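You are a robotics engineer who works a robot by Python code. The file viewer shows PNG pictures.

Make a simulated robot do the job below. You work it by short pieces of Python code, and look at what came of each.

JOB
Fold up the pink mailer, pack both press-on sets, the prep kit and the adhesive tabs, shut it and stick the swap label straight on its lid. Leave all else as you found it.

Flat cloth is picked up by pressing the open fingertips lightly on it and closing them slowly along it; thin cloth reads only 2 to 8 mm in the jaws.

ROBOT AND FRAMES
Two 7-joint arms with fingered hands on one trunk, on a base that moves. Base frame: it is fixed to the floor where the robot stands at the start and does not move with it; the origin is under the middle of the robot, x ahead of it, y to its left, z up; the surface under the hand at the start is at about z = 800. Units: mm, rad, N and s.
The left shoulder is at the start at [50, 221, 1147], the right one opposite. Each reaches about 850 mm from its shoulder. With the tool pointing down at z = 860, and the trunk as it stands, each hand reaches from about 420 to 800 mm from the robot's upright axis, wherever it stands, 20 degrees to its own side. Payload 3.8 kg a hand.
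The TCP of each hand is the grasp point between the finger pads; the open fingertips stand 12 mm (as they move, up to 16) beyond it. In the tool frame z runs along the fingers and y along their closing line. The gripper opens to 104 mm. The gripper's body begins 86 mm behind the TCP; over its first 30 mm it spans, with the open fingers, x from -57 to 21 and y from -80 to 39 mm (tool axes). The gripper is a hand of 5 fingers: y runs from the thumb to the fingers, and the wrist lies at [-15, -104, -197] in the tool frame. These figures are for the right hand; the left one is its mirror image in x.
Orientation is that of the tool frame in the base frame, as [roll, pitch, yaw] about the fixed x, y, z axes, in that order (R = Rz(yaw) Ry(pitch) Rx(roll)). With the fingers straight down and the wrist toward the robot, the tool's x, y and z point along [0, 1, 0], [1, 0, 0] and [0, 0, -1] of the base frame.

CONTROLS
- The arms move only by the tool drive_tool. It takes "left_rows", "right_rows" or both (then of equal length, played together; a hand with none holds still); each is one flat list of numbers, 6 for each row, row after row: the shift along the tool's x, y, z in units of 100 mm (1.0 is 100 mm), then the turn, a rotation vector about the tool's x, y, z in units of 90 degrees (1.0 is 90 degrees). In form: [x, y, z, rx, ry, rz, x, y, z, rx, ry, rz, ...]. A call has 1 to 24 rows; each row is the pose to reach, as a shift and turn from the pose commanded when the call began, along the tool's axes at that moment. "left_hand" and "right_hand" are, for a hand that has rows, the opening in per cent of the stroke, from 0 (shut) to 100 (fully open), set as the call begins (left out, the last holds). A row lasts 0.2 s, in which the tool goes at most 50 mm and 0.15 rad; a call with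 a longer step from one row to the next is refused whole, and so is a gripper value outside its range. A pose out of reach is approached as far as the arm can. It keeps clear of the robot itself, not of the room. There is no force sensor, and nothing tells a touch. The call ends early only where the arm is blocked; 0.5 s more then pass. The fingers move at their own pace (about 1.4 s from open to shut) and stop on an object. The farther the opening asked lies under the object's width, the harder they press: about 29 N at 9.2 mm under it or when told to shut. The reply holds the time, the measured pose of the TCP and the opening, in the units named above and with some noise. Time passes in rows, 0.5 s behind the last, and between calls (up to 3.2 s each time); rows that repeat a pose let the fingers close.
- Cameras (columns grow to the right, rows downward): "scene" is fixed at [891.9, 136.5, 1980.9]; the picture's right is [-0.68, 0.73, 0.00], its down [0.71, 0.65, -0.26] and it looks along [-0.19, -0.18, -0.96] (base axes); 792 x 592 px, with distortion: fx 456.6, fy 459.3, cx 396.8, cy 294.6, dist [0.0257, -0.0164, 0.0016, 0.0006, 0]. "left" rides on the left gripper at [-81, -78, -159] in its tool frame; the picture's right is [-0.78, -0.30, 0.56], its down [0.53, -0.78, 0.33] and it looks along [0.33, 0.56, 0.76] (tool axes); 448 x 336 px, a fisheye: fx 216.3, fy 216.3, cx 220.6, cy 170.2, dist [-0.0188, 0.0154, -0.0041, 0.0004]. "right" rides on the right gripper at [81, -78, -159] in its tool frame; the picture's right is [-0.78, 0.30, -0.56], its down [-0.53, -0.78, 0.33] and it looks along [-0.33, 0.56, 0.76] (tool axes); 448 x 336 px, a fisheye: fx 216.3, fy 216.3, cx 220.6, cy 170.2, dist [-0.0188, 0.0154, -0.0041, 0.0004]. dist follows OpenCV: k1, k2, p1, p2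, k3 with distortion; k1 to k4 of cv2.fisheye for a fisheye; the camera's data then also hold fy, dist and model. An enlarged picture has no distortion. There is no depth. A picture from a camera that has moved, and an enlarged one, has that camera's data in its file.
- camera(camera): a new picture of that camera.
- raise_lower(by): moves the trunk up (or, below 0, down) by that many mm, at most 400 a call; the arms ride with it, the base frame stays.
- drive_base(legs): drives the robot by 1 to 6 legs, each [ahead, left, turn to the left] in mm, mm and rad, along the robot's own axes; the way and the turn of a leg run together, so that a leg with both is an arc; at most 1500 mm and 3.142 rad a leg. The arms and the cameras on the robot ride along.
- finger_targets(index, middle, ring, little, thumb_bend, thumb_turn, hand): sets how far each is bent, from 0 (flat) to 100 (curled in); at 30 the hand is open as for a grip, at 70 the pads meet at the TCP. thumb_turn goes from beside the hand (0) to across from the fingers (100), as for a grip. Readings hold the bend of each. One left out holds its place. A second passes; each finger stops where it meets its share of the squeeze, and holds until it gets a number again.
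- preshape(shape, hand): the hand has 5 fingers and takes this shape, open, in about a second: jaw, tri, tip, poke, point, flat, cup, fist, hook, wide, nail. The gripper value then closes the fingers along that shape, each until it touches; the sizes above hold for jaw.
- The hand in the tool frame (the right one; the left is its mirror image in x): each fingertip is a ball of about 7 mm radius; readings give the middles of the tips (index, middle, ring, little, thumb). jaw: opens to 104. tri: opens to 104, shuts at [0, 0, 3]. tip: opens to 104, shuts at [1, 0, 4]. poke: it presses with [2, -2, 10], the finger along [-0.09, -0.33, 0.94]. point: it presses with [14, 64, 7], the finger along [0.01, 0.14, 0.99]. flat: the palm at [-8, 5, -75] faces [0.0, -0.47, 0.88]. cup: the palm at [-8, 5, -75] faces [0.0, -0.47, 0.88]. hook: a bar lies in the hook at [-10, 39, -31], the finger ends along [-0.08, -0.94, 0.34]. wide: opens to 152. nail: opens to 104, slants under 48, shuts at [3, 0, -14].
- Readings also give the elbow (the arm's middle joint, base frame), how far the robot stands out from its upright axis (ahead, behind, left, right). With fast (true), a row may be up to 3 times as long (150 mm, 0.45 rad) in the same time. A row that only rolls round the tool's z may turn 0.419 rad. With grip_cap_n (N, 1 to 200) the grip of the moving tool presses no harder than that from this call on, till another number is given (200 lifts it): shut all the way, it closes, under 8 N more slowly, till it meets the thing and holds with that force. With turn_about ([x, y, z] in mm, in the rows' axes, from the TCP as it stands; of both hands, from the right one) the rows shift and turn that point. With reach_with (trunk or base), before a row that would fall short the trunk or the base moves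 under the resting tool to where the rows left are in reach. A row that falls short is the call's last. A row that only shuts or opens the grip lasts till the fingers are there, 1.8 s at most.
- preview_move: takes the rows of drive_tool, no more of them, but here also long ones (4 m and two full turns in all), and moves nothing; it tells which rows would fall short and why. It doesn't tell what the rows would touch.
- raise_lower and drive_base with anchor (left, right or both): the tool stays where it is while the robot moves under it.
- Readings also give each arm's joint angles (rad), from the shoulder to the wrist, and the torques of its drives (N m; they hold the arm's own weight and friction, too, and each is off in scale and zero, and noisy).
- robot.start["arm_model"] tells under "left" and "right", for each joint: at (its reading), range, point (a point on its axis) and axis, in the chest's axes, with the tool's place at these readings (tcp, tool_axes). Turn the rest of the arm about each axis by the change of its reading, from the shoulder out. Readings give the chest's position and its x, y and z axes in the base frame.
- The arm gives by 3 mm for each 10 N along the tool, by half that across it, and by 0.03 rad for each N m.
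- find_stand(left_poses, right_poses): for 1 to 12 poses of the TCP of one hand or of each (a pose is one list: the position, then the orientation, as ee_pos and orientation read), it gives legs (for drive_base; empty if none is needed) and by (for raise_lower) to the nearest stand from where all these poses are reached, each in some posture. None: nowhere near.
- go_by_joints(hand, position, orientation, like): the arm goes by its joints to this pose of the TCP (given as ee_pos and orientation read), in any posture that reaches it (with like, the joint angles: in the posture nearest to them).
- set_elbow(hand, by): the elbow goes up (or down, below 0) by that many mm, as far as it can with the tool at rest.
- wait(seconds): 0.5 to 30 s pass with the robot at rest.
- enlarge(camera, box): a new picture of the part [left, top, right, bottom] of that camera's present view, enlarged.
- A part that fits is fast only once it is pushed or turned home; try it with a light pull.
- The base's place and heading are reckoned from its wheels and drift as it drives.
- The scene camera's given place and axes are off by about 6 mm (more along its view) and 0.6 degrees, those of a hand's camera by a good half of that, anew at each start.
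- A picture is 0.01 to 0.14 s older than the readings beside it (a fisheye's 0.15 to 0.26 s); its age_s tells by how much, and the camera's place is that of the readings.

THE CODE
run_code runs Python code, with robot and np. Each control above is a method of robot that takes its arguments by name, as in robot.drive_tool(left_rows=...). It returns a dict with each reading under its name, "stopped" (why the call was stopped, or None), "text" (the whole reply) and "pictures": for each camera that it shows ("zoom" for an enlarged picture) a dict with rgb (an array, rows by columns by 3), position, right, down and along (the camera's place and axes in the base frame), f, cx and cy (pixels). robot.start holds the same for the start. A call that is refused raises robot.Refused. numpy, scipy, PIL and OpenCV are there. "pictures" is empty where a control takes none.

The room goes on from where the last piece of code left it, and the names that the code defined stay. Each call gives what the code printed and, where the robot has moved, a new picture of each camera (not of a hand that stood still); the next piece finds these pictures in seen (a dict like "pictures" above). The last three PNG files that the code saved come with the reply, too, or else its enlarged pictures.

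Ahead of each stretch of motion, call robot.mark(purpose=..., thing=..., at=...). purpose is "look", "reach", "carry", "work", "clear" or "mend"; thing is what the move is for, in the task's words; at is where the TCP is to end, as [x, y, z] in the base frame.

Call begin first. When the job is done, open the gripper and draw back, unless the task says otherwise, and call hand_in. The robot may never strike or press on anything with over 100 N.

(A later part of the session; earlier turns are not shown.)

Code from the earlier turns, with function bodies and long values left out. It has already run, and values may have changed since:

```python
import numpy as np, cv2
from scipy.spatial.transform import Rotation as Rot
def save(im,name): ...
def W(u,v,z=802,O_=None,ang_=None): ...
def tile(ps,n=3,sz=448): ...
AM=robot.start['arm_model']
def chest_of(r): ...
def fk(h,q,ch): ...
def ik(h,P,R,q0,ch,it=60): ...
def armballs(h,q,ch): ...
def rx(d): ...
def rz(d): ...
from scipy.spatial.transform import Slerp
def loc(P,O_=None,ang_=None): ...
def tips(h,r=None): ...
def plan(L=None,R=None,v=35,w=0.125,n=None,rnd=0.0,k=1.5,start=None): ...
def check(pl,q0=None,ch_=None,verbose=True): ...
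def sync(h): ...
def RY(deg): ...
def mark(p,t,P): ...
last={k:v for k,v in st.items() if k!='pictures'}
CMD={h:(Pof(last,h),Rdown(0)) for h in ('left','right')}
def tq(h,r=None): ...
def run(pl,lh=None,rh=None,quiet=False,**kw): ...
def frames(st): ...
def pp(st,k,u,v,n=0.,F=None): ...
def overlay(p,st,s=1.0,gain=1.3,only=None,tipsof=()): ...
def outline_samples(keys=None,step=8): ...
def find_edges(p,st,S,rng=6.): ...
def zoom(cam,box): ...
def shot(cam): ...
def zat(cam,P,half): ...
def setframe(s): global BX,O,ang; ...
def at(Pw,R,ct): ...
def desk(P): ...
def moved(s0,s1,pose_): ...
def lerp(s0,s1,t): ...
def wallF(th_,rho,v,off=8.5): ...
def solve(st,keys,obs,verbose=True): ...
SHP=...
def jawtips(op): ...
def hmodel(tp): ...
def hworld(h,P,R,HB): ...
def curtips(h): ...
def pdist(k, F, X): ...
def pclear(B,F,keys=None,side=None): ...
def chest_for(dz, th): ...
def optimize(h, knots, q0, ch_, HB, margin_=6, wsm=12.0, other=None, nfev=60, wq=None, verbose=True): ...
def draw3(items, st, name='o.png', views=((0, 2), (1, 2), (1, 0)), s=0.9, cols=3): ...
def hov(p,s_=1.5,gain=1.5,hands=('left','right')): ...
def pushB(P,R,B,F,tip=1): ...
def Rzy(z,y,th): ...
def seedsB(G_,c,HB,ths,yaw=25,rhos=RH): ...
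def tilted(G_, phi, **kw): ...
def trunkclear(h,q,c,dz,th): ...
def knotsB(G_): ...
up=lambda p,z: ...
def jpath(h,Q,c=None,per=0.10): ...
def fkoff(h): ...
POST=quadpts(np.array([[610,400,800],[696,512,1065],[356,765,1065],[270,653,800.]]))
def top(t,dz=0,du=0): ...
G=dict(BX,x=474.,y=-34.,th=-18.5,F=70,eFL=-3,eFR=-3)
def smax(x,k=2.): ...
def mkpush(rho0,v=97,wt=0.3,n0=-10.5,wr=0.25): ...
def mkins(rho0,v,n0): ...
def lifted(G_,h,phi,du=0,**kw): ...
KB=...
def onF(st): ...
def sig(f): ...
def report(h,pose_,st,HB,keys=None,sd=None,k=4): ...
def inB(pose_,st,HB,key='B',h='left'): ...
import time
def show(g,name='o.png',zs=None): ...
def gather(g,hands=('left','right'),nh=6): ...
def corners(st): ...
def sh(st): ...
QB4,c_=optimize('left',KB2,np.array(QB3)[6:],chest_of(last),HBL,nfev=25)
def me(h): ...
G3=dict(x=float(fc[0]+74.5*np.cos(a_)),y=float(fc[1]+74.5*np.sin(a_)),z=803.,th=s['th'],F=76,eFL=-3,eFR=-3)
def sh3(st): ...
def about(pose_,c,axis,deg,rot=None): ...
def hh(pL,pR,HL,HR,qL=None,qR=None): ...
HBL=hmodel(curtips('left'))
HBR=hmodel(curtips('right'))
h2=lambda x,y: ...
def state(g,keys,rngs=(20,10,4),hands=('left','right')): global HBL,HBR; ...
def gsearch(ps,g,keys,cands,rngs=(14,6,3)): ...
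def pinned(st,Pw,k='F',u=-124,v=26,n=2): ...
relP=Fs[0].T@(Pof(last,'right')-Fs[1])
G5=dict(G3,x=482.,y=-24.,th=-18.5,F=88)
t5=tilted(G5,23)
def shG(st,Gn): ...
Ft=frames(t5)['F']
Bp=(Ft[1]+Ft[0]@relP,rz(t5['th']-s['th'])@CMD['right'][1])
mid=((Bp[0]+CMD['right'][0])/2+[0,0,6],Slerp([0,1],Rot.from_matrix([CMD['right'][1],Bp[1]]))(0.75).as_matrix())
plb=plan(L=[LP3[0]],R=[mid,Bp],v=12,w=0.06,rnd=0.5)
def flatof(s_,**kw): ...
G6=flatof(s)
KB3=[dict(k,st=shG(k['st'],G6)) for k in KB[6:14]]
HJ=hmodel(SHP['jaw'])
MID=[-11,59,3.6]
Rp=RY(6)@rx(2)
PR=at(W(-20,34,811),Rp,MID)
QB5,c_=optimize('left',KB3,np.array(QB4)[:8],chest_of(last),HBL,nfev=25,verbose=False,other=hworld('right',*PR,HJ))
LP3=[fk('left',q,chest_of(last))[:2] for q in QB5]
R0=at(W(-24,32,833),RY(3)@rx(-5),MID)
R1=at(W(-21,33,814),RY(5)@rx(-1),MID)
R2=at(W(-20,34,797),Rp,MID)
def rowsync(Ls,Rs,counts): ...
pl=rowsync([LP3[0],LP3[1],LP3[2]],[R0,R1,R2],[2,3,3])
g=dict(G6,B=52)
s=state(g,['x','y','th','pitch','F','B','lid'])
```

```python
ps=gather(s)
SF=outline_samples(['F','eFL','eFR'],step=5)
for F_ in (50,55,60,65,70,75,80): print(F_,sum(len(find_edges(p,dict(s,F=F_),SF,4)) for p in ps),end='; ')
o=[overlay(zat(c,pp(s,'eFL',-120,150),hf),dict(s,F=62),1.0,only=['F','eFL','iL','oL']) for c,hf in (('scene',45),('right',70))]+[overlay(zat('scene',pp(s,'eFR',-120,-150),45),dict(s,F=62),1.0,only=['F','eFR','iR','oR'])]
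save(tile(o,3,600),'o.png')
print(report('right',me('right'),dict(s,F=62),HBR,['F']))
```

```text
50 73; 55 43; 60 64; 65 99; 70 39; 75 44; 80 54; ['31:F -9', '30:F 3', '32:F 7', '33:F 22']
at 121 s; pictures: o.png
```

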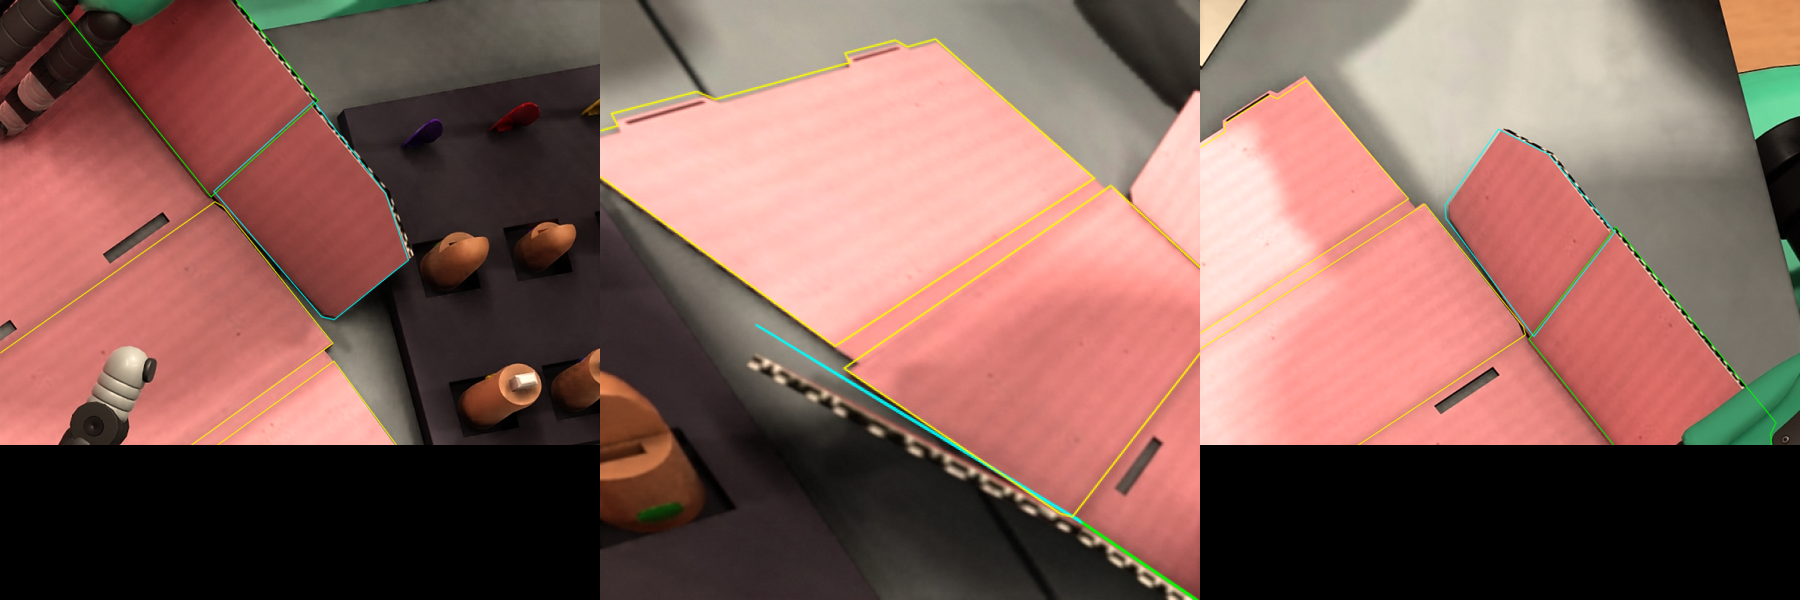

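```python
G7=flatof(s,F=61)
KB4=[dict(k,st=dict(shG(k['st'],G7),F=61)) for k in KB[9:14]]
QB6,c_=optimize('left',KB4,np.array(QB5)[3:8],chest_of(last),HBL,nfev=25,verbose=False,other=hworld('right',*me('right'),HBR))
LP4=[fk('left',q,chest_of(last))[:2] for q in QB6]
print(loc(CMD['left'][0]))
for k,p_ in zip(KB4,LP4): print(k['st'].get('B'),loc(p_[0]).round(),report('left',p_,k['st'],HBL,k=3),inB(p_,k['st'],HBL)[[0,1,2]].round(0).tolist(),report('right',me('right'),dict(k['st'],lid=3),HBR,['B','lid','T','dL','dR'],k=2),hh(p_,me('right'),HBL,HBR)[0])
Rdn=(CMD['right'][0]-[0,0,4],CMD['right'][1])
pl=rowsync(LP4[:4],[Rdn]*4,[3,3,3,3]); check(pl)
```

```text
[ 99.96 132.9  929.51]
68 [ 72. 147. 936.] ['1:lid 1', '0:lid 4', '35:dL 4'] [[188.0, 99.0, -13.0], [172.0, 98.0, -10.0], [159.0, 113.0, -13.0]] ['16:B 86', '15:B 87'] d 61 L65 R49
84 [ 47. 148. 933.] ['1:lid 1', '30:dL 4', '2:B 4'] [[177.0, 93.0, -15.0], [162.0, 95.0, -10.0], [150.0, 111.0, -13.0]] ['15:B 85', '16:B 85'] d 70 L65 R49
100 [ 29. 146. 925.] ['1:lid 1', '32:dL 4', '2:B 5'] [[166.0, 85.0, -17.0], [152.0, 89.0, -10.0], [141.0, 105.0, -14.0]] ['14:B 74', '13:lid 75'] d 74 L65 R49
115 [ 16. 144. 916.] ['1:B 1', '2:B 6', '0:lid 9'] [[159.0, 78.0, -18.0], [146.0, 83.0, -10.0], [134.0, 99.0, -15.0]] ['13:lid 52', '12:lid 52'] d 77 L1 R7
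130 [  7. 144. 905.] ['1:B 1', '2:B 6', '0:lid 10'] [[153.0, 75.0, -19.0], [142.0, 82.0, -10.0], [128.0, 95.0, -15.0]] ['44:T 12', '45:T 13'] d 42 L65 R78
n 12 errL 0.0 margL 0.13 errR 0.0 margR 0.20 | hands 51 sign 56 wall 205 
  qL [ 1.07  0.78 -0.79  0.94  1.81 -1.88 -0.22] [ 366.  302. 1070.] 
  qR [ 1.2  -0.05 -1.71  1.58 -2.66  1.44 -1.59] [ 213. -271. 1043.]
at 121 s; pictures: none, as the robot has not moved
```

```python
mark('work','pink mailer: fold back wall',LP4[3][0]); run(pl)
g=dict(G7,B=115); s=state(g,['x','y','th','pitch','B','lid'])
print(loc(pp(s,'base',-74.5,0)), 'L in B',inB(me('left'),s,HBL).round().tolist(),report('left',me('left'),s,HBL))
print('R in base',inB(me('right'),s,HBR,'base','right').round().tolist()); print(corners(s))
show(s)
```

```text
L loc [ 15.2 143.1 918.1] dev [-0.5 -0.5  2.6] drot [ 0.1 -0.2  0.2] open 136.6 q [ 1.05  0.78 -0.75  0.96  1.78 -1.89 -0.21] elb [ 366.  302. 1066.]
R loc [-77.2  38.  812.7] dev [ 2.5 -0.8 14. ] drot [-0.9 -3.7 -0.7] open 103.4 q [ 1.22 -0.05 -1.72  1.62 -2.71  1.49 -1.55] elb [ 214. -271. 1047.]
  sign clr 57 chest [-1.8, -1.7, 1182.5] t 123.9 stopped None
{'x': 491.84, 'y': -15.13, 'th': -12.2, 'pitch': 0.02, 'B': 114.4, 'lid': -3.07} n 278 rms 1.17
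[-68.18   3.94 803.03] L in B [[161.0, 78.0, -17.0], [149.0, 85.0, -10.0], [136.0, 98.0, -15.0], [131.0, 120.0, -31.0], [251.0, 196.0, 16.0]] ['1:lid 1', '33:dL 5', '2:B 6', '0:lid 8']
R in base [[-26.0, 43.0, 8.0], [-22.0, 26.0, 8.0], [-22.0, 9.0, 11.0], [-26.0, -6.0, 30.0], [-140.0, 32.0, 6.0]]
{('iL', -69): [-210.0, -41.0, 803.0], ('iL', 69): [-268.0, 85.0, 803.0], ('iR', -69): [280.0, 185.0, 803.0], ('iR', 69): [223.0, 310.0, 803.0], ('base', -74.5, 118): [-70.0, 18.0, 803.0], ('base', -74.5, -118): [144.0, 116.0, 803.0]}
at 124 s; pictures: scene, left, o.png
```

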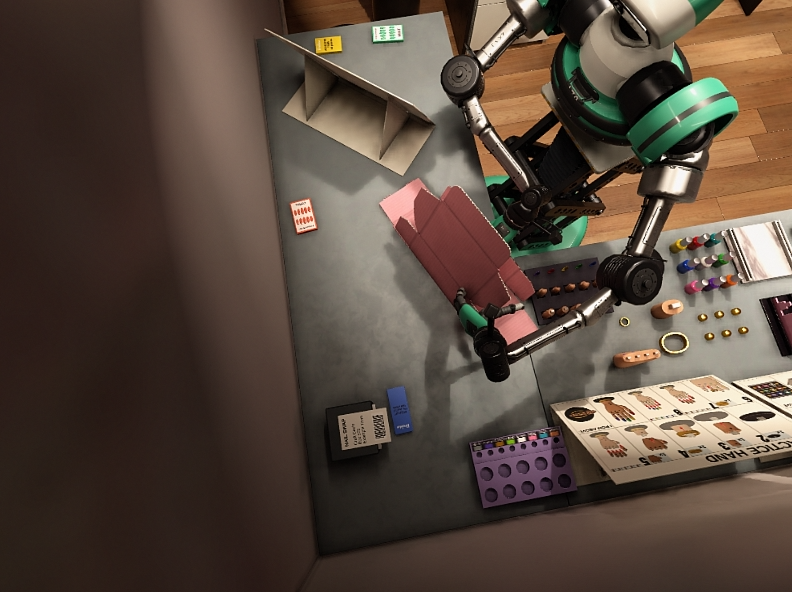

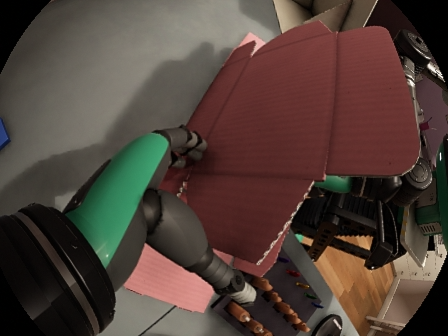

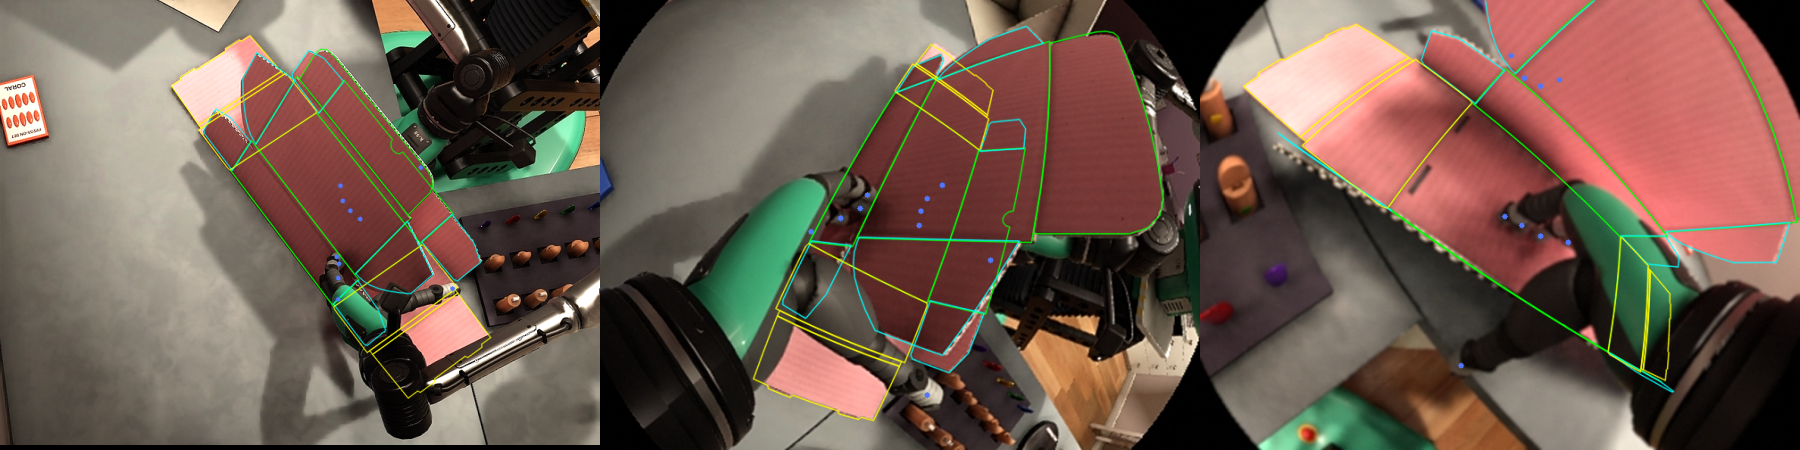

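```python
L52=moved(G6,G7,LP3[2])
for b in (52,60,70,80): print(b,report('left',L52,dict(G7,B=b),HBL,k=3))
pl=rowsync([LP4[2],LP4[1],LP4[0],L52],None,[2,2,2,3]); check(pl)
mark('work','pink mailer: let back wall spring back',L52[0]); run(pl)
ps=gather(dict(G7,B=60)); SB=outline_samples(['lid','T','dL','dR','eBL','eBR'],step=8)
s=gsearch(ps,G7,['x','y','th','B','lid'],[dict(B=b) for b in range(50,90,3)])
print('L in B',inB(me('left'),s,hmodel(curtips('left'))).round().tolist(),curtips('left').tolist())
show(s)
```

```text
52 ['1:lid 1', '5:dL 1', '0:lid 2']
60 ['1:lid 15', '5:dL 16', '3:eBL 16']
70 ['30:dL 24', '31:dL 25', '3:eBL 29']
80 ['32:dL 17', '31:dL 17', '33:dL 24']
n 9 errL 0.1 margL 0.12 errR 0.0 margR 0.20 | hands 54 sign 57 wall 203 
  qL [ 0.93  0.68 -0.48  0.52  2.17 -1.67  0.28] [ 354.  284. 1038.] 
  qR [ 1.2  -0.06 -1.7   1.57 -2.66  1.44 -1.6 ] [ 212. -271. 1043.]
L loc [ 99.8 146.  931.7] dev [ 0.8 -0.3  2.2] drot [ 0.1 -0.2  0.1] open 136.6 q [ 0.91  0.7  -0.5   0.57  2.2  -1.64  0.29] elb [ 354.  293. 1035.]
R loc [-77.   37.9 812.6] dev [ 2.6 -0.9 13.9] drot [-0.9 -3.7 -0.7] open 103.4 q [ 1.22 -0.05 -1.72  1.62 -2.71  1.48 -1.55] elb [ 214. -271. 1047.]
  sign clr 58 chest [-2.5, -0.7, 1182.7] t 127.0 stopped None
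{'x': 492.6, 'y': -14.57, 'th': -12.08, 'B': 54.03, 'lid': 0.05} n 322 rms 1.04
L in B [[197.0, 106.0, -14.0], [182.0, 98.0, -14.0], [166.0, 108.0, -15.0], [151.0, 131.0, -17.0], [192.0, 174.0, 121.0]] [[2.1, 73.4, -7.2], [-11.4, 77.0, 1.4], [-28.7, 73.8, -5.3], [-46.7, 64.4, -24.1], [-2.5, -77.7, -7.8]]
at 127 s; pictures: scene, left, o.png
```

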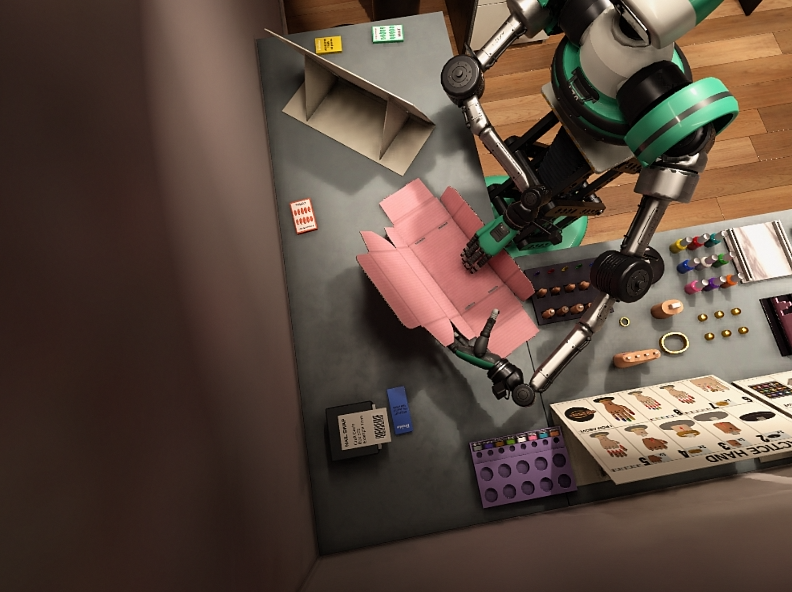

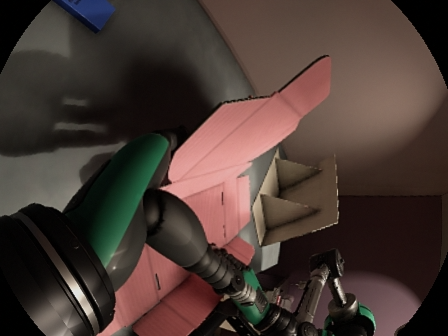

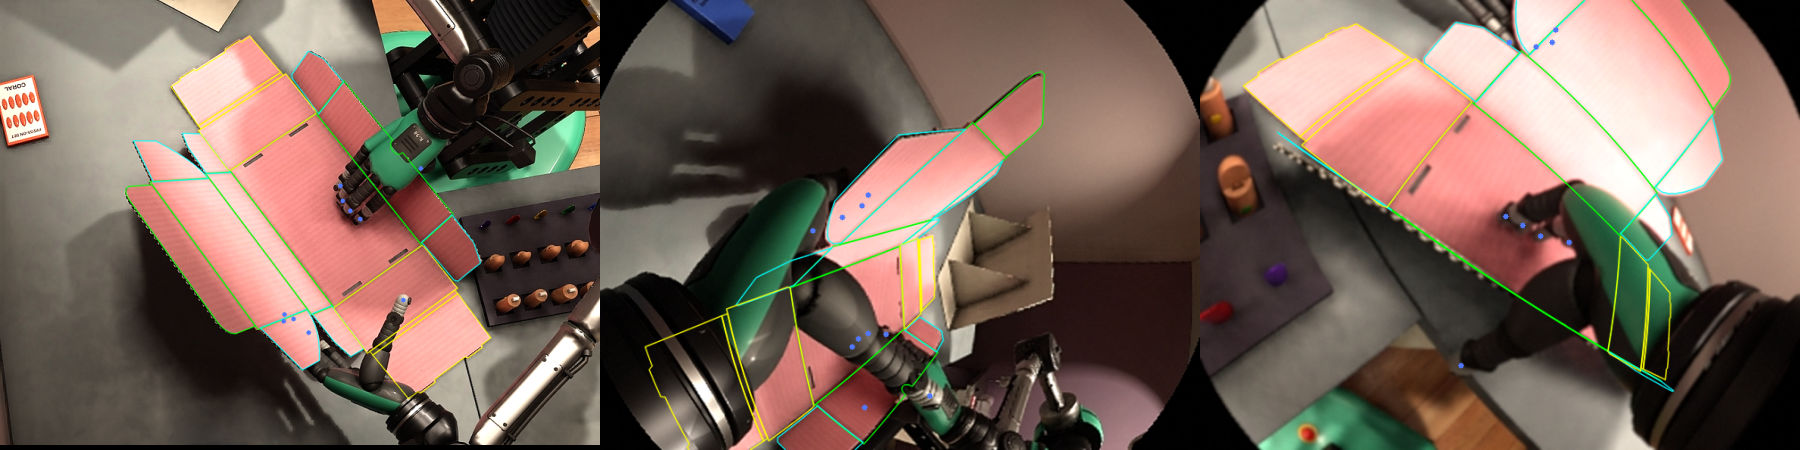

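```python
def mix(a,b,t): return (a[0]+(b[0]-a[0])*t,Slerp([0,1],Rot.from_matrix([a[1],b[1]]))(t).as_matrix())
L124=mix(LP4[3],LP4[4],0.6)
print(report('right',me('right'),dict(G7,B=124,lid=0),HBR,['B','lid','T','dL','dR'],k=2))
B_=armballs('right',last['right_joint angles'],chest_of(last)); print(pclear(B_,frames(dict(G7,B=124)),['lid','T','dR','dL']).min(1).round())
B_=armballs('left',QB6[4],chest_of(last))[:29]; print(pclear(B_,frames(dict(G7,B=124)),['lid','T','dR','dL']).min(1).round())
pl=rowsync([LP4[0],LP4[1],LP4[2],LP4[3],L124,L124,LP4[3],LP4[2],LP4[1],LP4[0]],None,[3,2,2,2,2,1,2,2,2,3]); check(pl)
mark('work','pink mailer: crease back wall',L124[0]); run(pl)
ps=gather(dict(G7,B=70))
s=gsearch(ps,G7,['x','y','th','B','lid'],[dict(B=b) for b in range(60,92,3)])
print('L in B',inB(me('left'),s,hmodel(curtips('left'))).round().tolist(),curtips('left').tolist())
show(s)
```

```text
['12:lid 36', '13:lid 38']
[ 30.  40. 103.  70.]
[146. 141. 324. 107.]
n 21 errL 0.1 margL 0.12 errR 0.0 margR 0.20 | hands 57 sign 58 wall 203 
  qL [ 1.08  0.71 -0.65  0.58  2.   -1.79  0.09] [ 369.  284. 1067.] 
  qR [ 1.2  -0.06 -1.7   1.57 -2.66  1.44 -1.6 ] [ 211. -270. 1043.]
L loc [ 72.  146.5 937.9] dev [ 0.  -0.3  1.5] drot [ 0.2 -0.3 -0.1] open 136.8 q [ 1.05  0.73 -0.62  0.63  1.99 -1.78  0.11] elb [ 367.  292. 1062.]
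R loc [-76.7  38.1 812.2] dev [ 3.  -0.7 13.5] drot [-0.9 -3.6 -0.6] open 103.3 q [ 1.22 -0.05 -1.71  1.62 -2.71  1.49 -1.55] elb [ 215. -273. 1045.]
  sign clr 57 chest [-1.1, -0.4, 1182.8] t 131.7 stopped None
{'x': 491.75, 'y': -14.59, 'th': -12.07, 'B': 66.71, 'lid': -5.6} n 265 rms 0.98
L in B [[190.0, 98.0, -9.0], [175.0, 98.0, -10.0], [161.0, 112.0, -12.0], [155.0, 139.0, -17.0], [214.0, 183.0, 114.0]] [[3.3, 73.7, -6.7], [-10.0, 76.9, 0.0], [-28.7, 73.8, -5.3], [-46.7, 64.4, -24.1], [-2.5, -77.7, -7.8]]
at 132 s; pictures: scene, left, o.png
```

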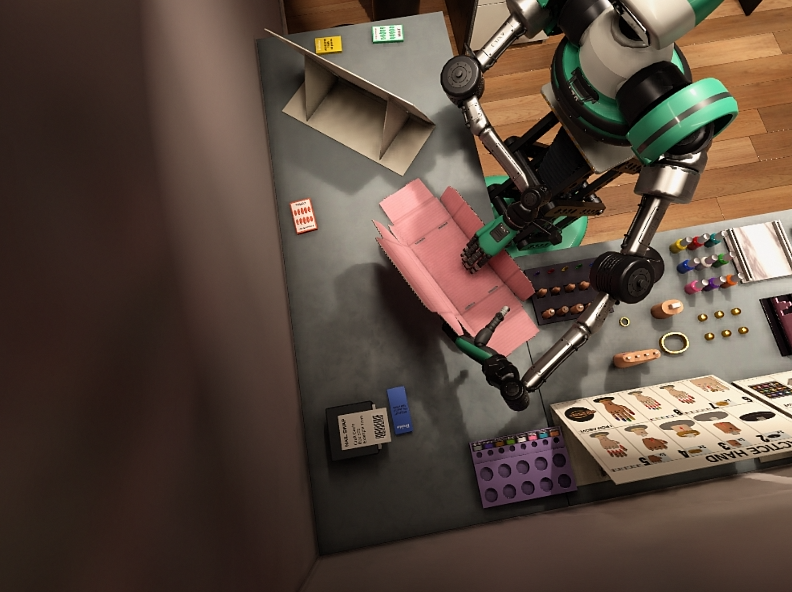

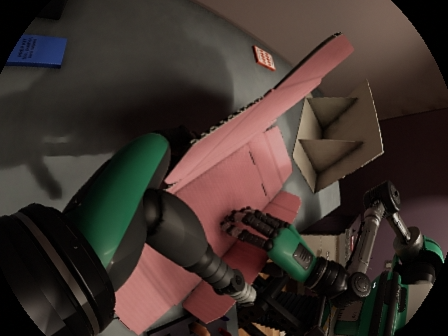

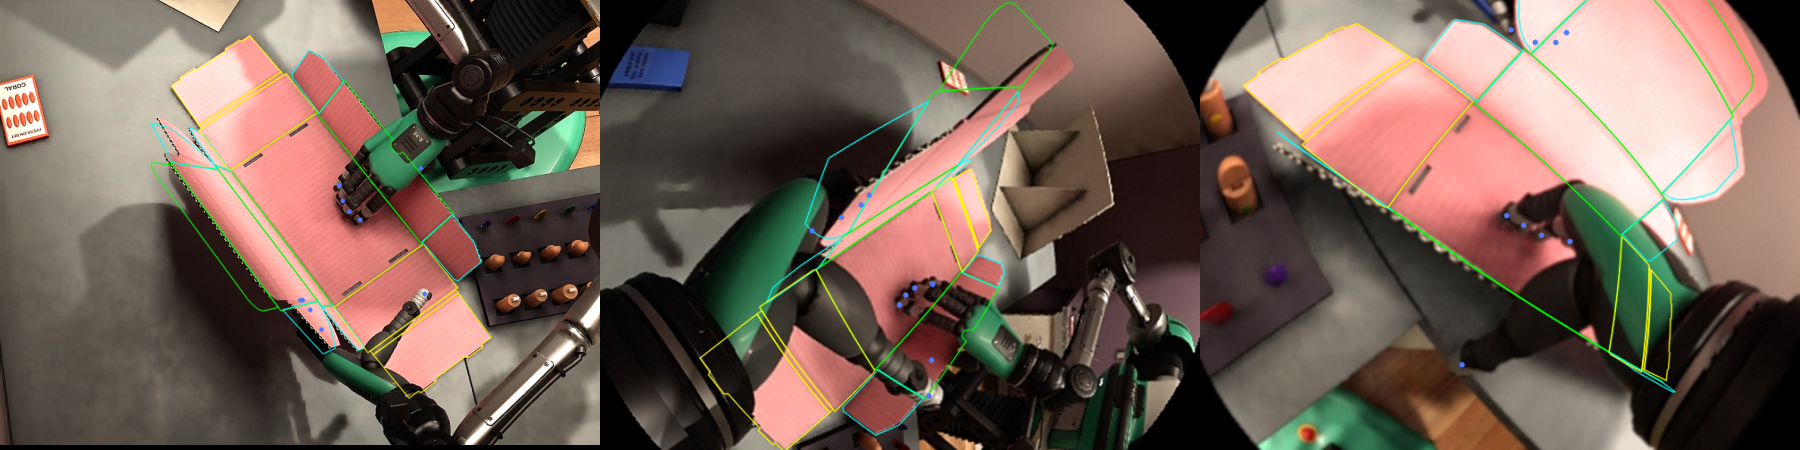

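```python
L55=mix(LP4[0],L52,0.8)
pl=rowsync([L55],None,[3]); mark('work','pink mailer: let back wall spring back',L55[0]); run(pl,quiet=True)
ps=gather(dict(G7,B=60))
s=gsearch(ps,dict(G7,lid=0),['x','y','th','B'],[dict(B=b) for b in range(52,72,2)],rngs=(5,3))
print('L in B',inB(me('left'),s,hmodel(curtips('left'))).round().tolist(),curtips('left').tolist())
show(s)
```

```text
{'x': 492.44, 'y': -14.41, 'th': -12.04, 'B': 56.11} n 324 rms 1.03
L in B [[193.0, 107.0, -14.0], [179.0, 102.0, -13.0], [163.0, 112.0, -15.0], [150.0, 136.0, -16.0], [193.0, 179.0, 121.0]] [[1.6, 74.5, -7.6], [-10.9, 76.7, -0.3], [-28.7, 73.8, -5.3], [-46.7, 64.4, -24.1], [-2.5, -77.7, -7.8]]
at 133 s; pictures: scene, left, o.png
```

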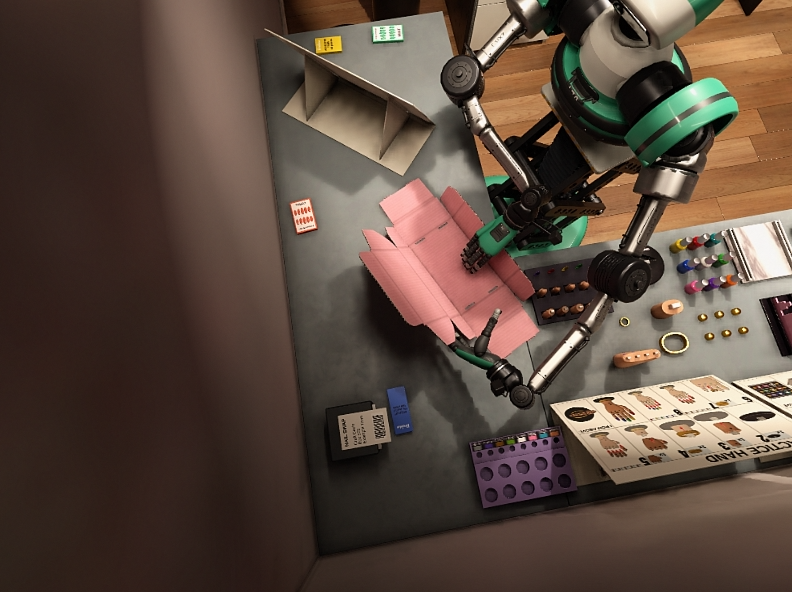

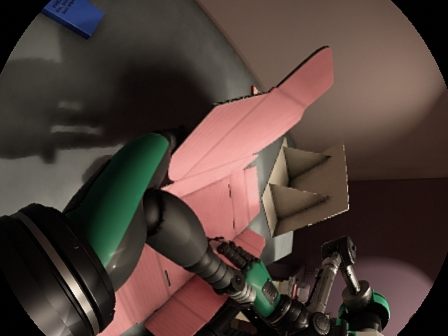

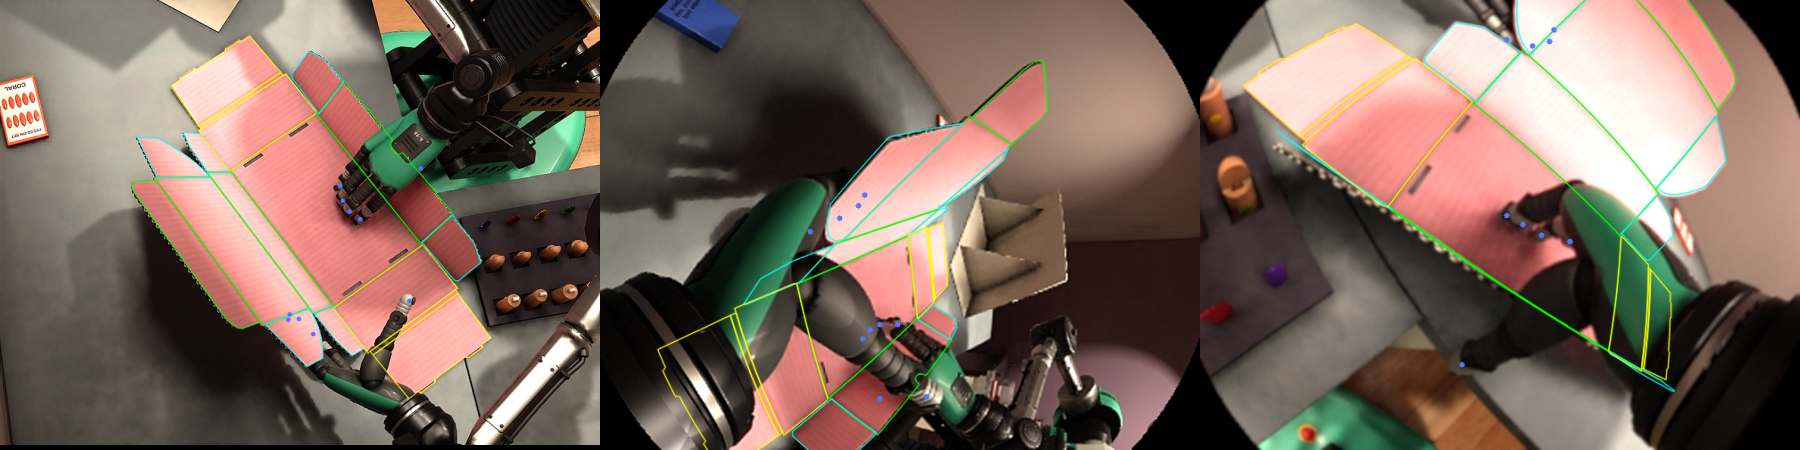

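```python
T=tips('left'); o=[zat('scene',T[1],40),zat('left',T[1],50),zat('right',T[1],45)]
save(tile([np.clip(p['rgb']*1.8,0,255).astype('uint8') for p in o],3,600),'o.png')
print(report('left',me('left'),s,hmodel(curtips('left')),k=8))
print(tq('left'))
```

```text
['5:dL 3', '1:lid 4', '0:lid 5', '2:dL 6', '6:dL 6', '22:dL 8', '3:eBL 8', '16:dL 8']
[10.05  5.17  4.82  3.01  1.41 -0.5  -0.28]
at 133 s; pictures: o.png
```

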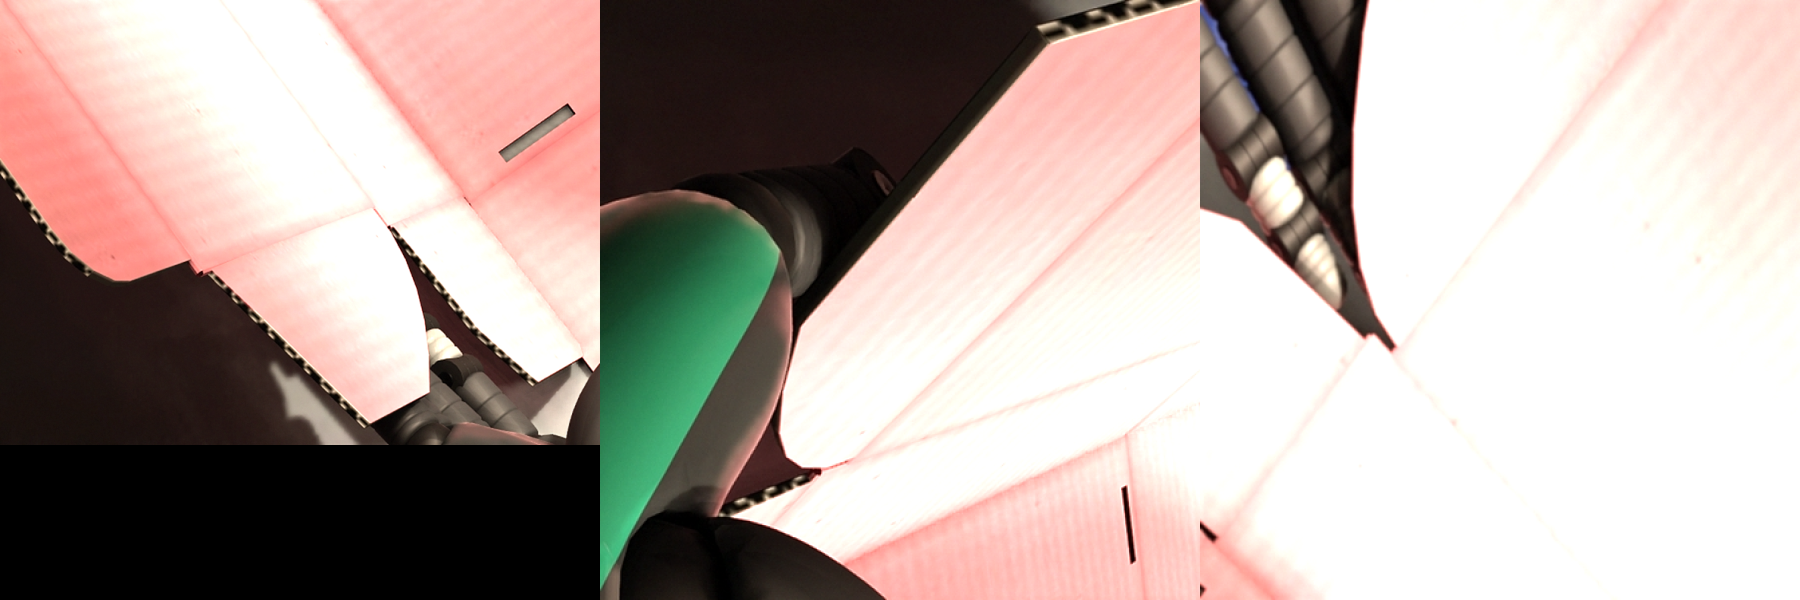

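```python
setframe(G7); ev=W(0,1,0)-W(0,0,0); eu=W(1,0,0)-W(0,0,0); cB=W(74.5,0,803)
Lf=about(CMD['left'],cB,-ev,-11,-6); Lf=(Lf[0]+ev*6,Lf[1]); print(loc(CMD['left'][0]),loc(Lf[0]),[report('left',Lf,dict(G7,B=b),HBL,k=1) for b in (44,48,52,56)])
pl=rowsync([Lf],None,[3]); check(pl); run(pl,quiet=True)
ps=gather(dict(G7,B=52))
s=gsearch(ps,dict(G7,lid=0),['x','y','th','B'],[dict(B=b) for b in range(40,62,2)],rngs=(5,3))
print(report('left',me('left'),s,hmodel(curtips('left')),k=4))
show(s)
```

```text
[ 94.57 133.31 930.88] [118.6  139.31 924.7 ] [['1:lid 2'], ['1:lid 9'], ['1:lid 17'], ['1:lid 24']]
n 3 errL 25.6 margL 0.17 errR 0.0 margR 0.20 | hands 43 sign 57 wall 201 
  qL [ 1.07  0.6  -0.35  0.33  1.88 -1.81  0.29] [ 375.  259. 1061.] 
  qR [ 1.2  -0.05 -1.7   1.58 -2.66  1.44 -1.6 ] [ 212. -271. 1043.]
TEXT ['left hand out of reach, approached as far as the arm can: row 2 (row 2: the arm is stretched; short by 8.0 mm and 0.035 rad)']
{'x': 491.85, 'y': -14.22, 'th': -12.09, 'B': 52.32} n 305 rms 0.90
['5:dL 2', '1:lid 4', '0:lid 4', '6:dL 5']
at 134 s; pictures: scene, left, o.png
```

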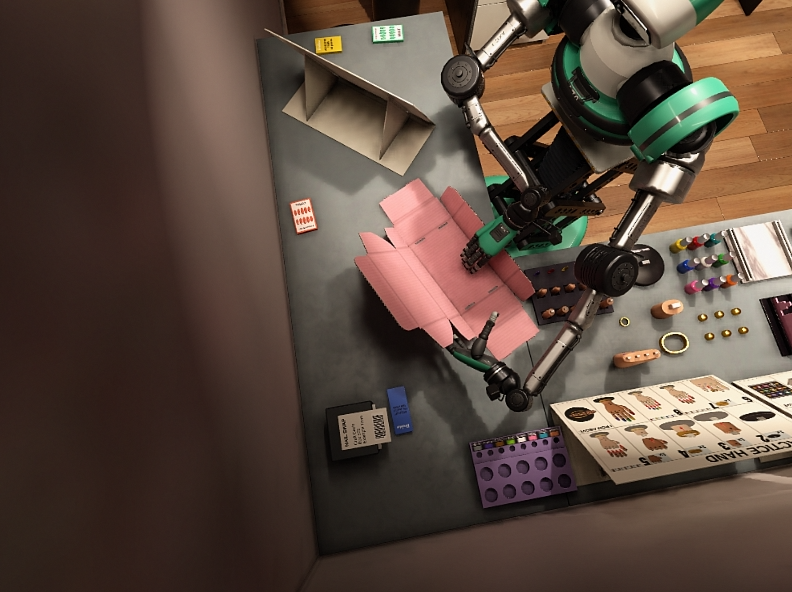

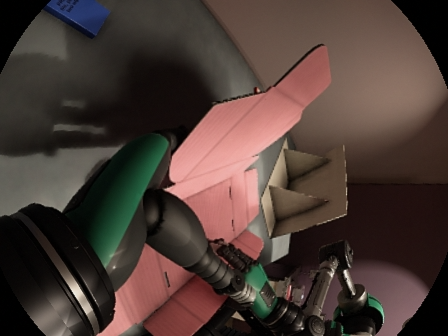

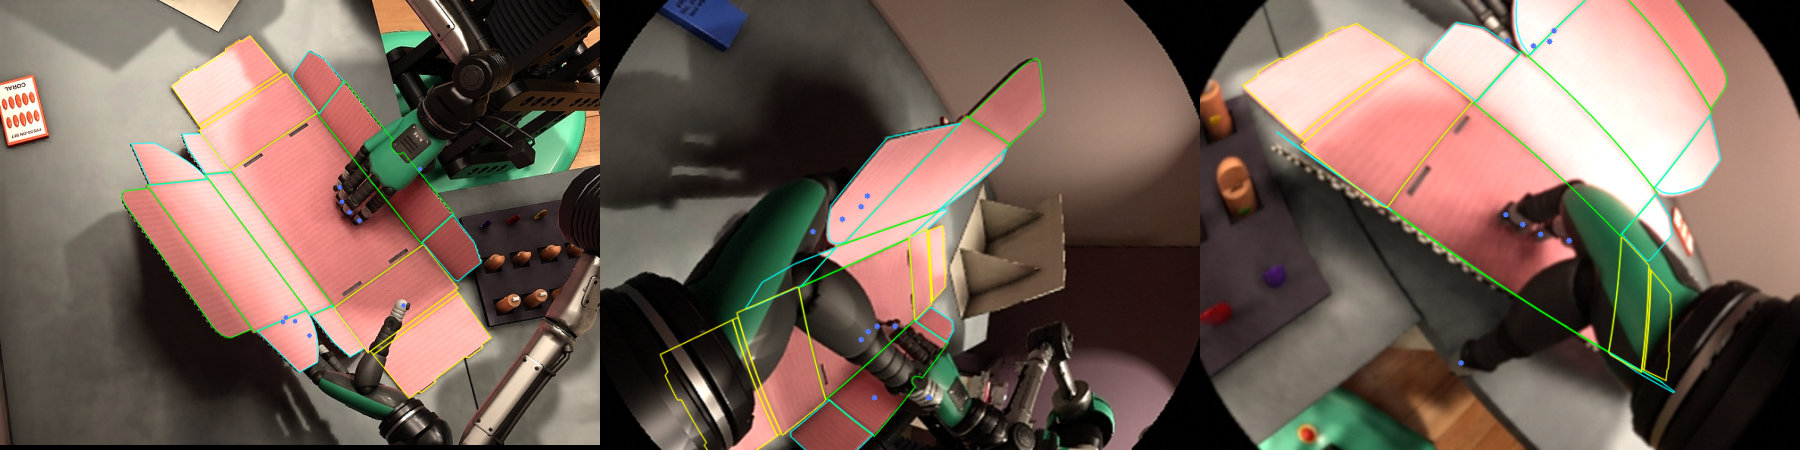

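```python
sync('left')
_run=run
def run(pl,lh=None,rh=None,quiet=False,force_=False,**kw):
    if not force_:
        ch_=chest_of(last)
        for h in pl:
            q=np.array(last[h+'_joint angles'])
            for P,R in pl[h]:
                q,e=ik(h,P,R,q,ch_)
                if e*300>3: raise RuntimeError('IK fails for %s by %.0f at %s'%(h,e*300,loc(P).round()))
    r=_run(pl,lh,rh,quiet,**kw)
    if 'out of reach' in r['text']:
        for h in pl:
            if h+' hand out of reach' in r['text']: sync(h)
        raise RuntimeError('short')
    return r
Pw=pp(s,'F',-147,32); o=[zat('left',Pw,40),zat('right',Pw,60),zat('scene',Pw,30)]
save(tile([np.clip(p['rgb']*1.6,0,255).astype('uint8') for p in o],3,600),'o.png')
print(inB(me('right'),s,HBR,'F','right').round().tolist(),report('right',me('right'),dict(s,F=61),HBR,['F']))
```

```text
[[-56.0, 43.0, 48.0], [-54.0, 26.0, 51.0], [-57.0, 9.0, 53.0], [-76.0, -6.0, 59.0], [-110.0, 32.0, -54.0]] ['31:F -12', '30:F 2', '32:F 6', '33:F 20']
at 134 s; pictures: o.png
```

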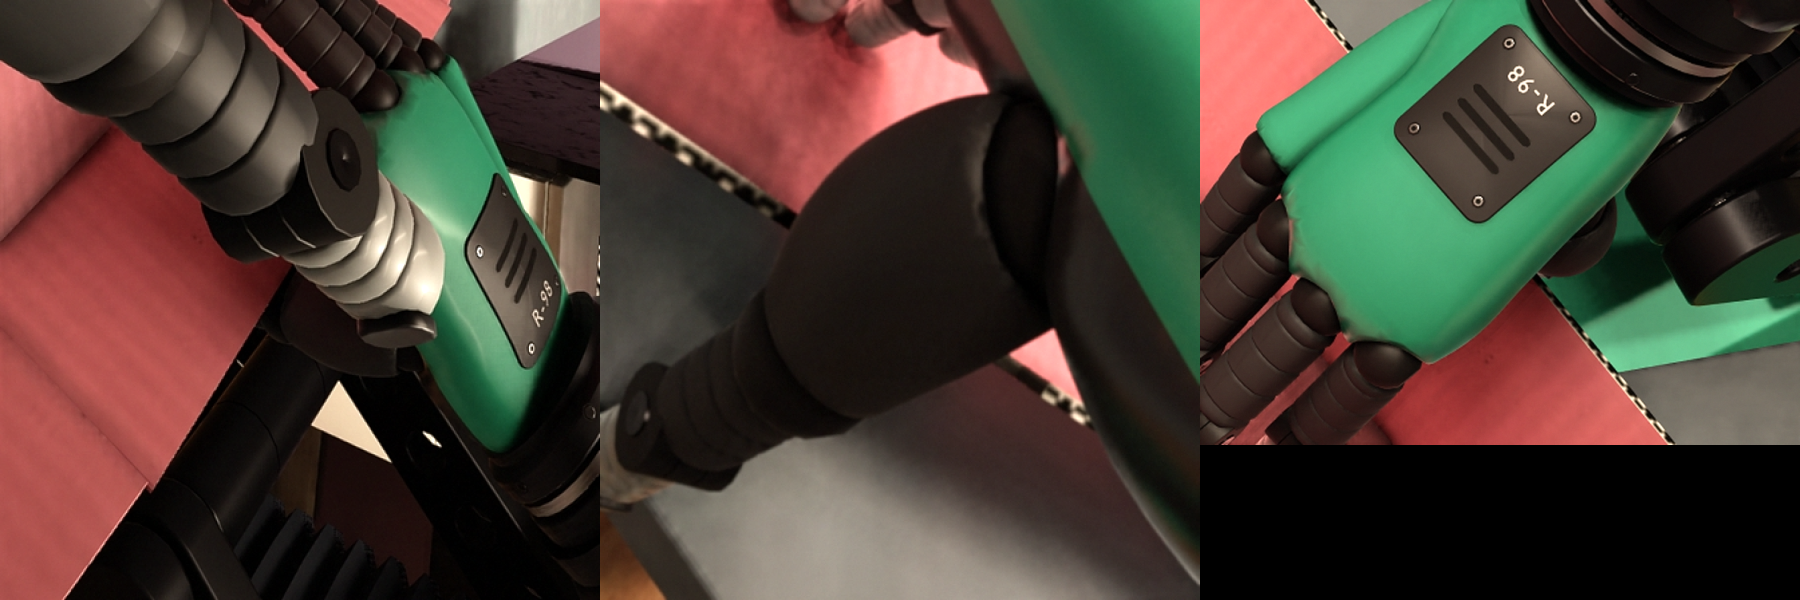

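```python
p=shot('scene'); print(POST)
o=[zoom('scene',[520,340,792,545]),zoom('scene',[490,220,690,370])]
pA,pB_=o
save(tile(o,2,792),'o.png')
try:
    import numba; print('numba')
except Exception as e: print('no numba')
import os; print(os.cpu_count())
t0=time.time()
for i in range(200): fk('left',last['left_joint angles'],chest_of(last))
print((time.time()-t0)/200); print(AM['left'])
```

```text
[[ 610.    400.    800.  ]
 [ 613.58  404.67  811.04]
 [ 617.17  409.33  822.08]
 ...
 [ 348.83  755.67 1042.92]
 [ 352.42  760.33 1053.96]
 [ 356.    765.   1065.  ]]
no numba
2
0.0002582287788391113
{'at': [1.00566, 0.68225, -0.3927, 2.20959, 0.80303, -2.00835, 0.74543], 'range': [[-1.15192, 2.96706], [-0.40143, 2.56563], [-2.56563, 2.56563], [0.03491, 2.51327], [-2.86234, 2.86234], [-2.00713, 2.00713], [-3.00197, 3.00197]], 'point': [[39.7, 152.1, 0.2], [39.7, 221.1, 0.2], [97.1, 276.3, -36.2], [251.8, 396.5, -101.8], [297.5, 341.7, -19.3], [335.3, 204.7, 152.5], [374.3, 204.7, 113.7]], 'axis': [[0.0, -1.0, 0.0], [0.5353, 0.0, 0.8447], [-0.6556, -0.6306, 0.4154], [0.2873, -0.717, -0.6351], [-0.1698, 0.6144, -0.7705], [-0.4786, -0.7349, -0.4805], [-0.7084, -0.0002, 0.7059]], 'slides': [False, False, False, False, False, False, False], 'tcp': [466.5, 189.7, -28.1], 'tool_axes': [[-0.0001, 1.0, 0.0001], [0.99, 0.0001, 0.1409], [0.1409, 0.0001, -0.99]]}
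at 134 s; pictures: o.png
```

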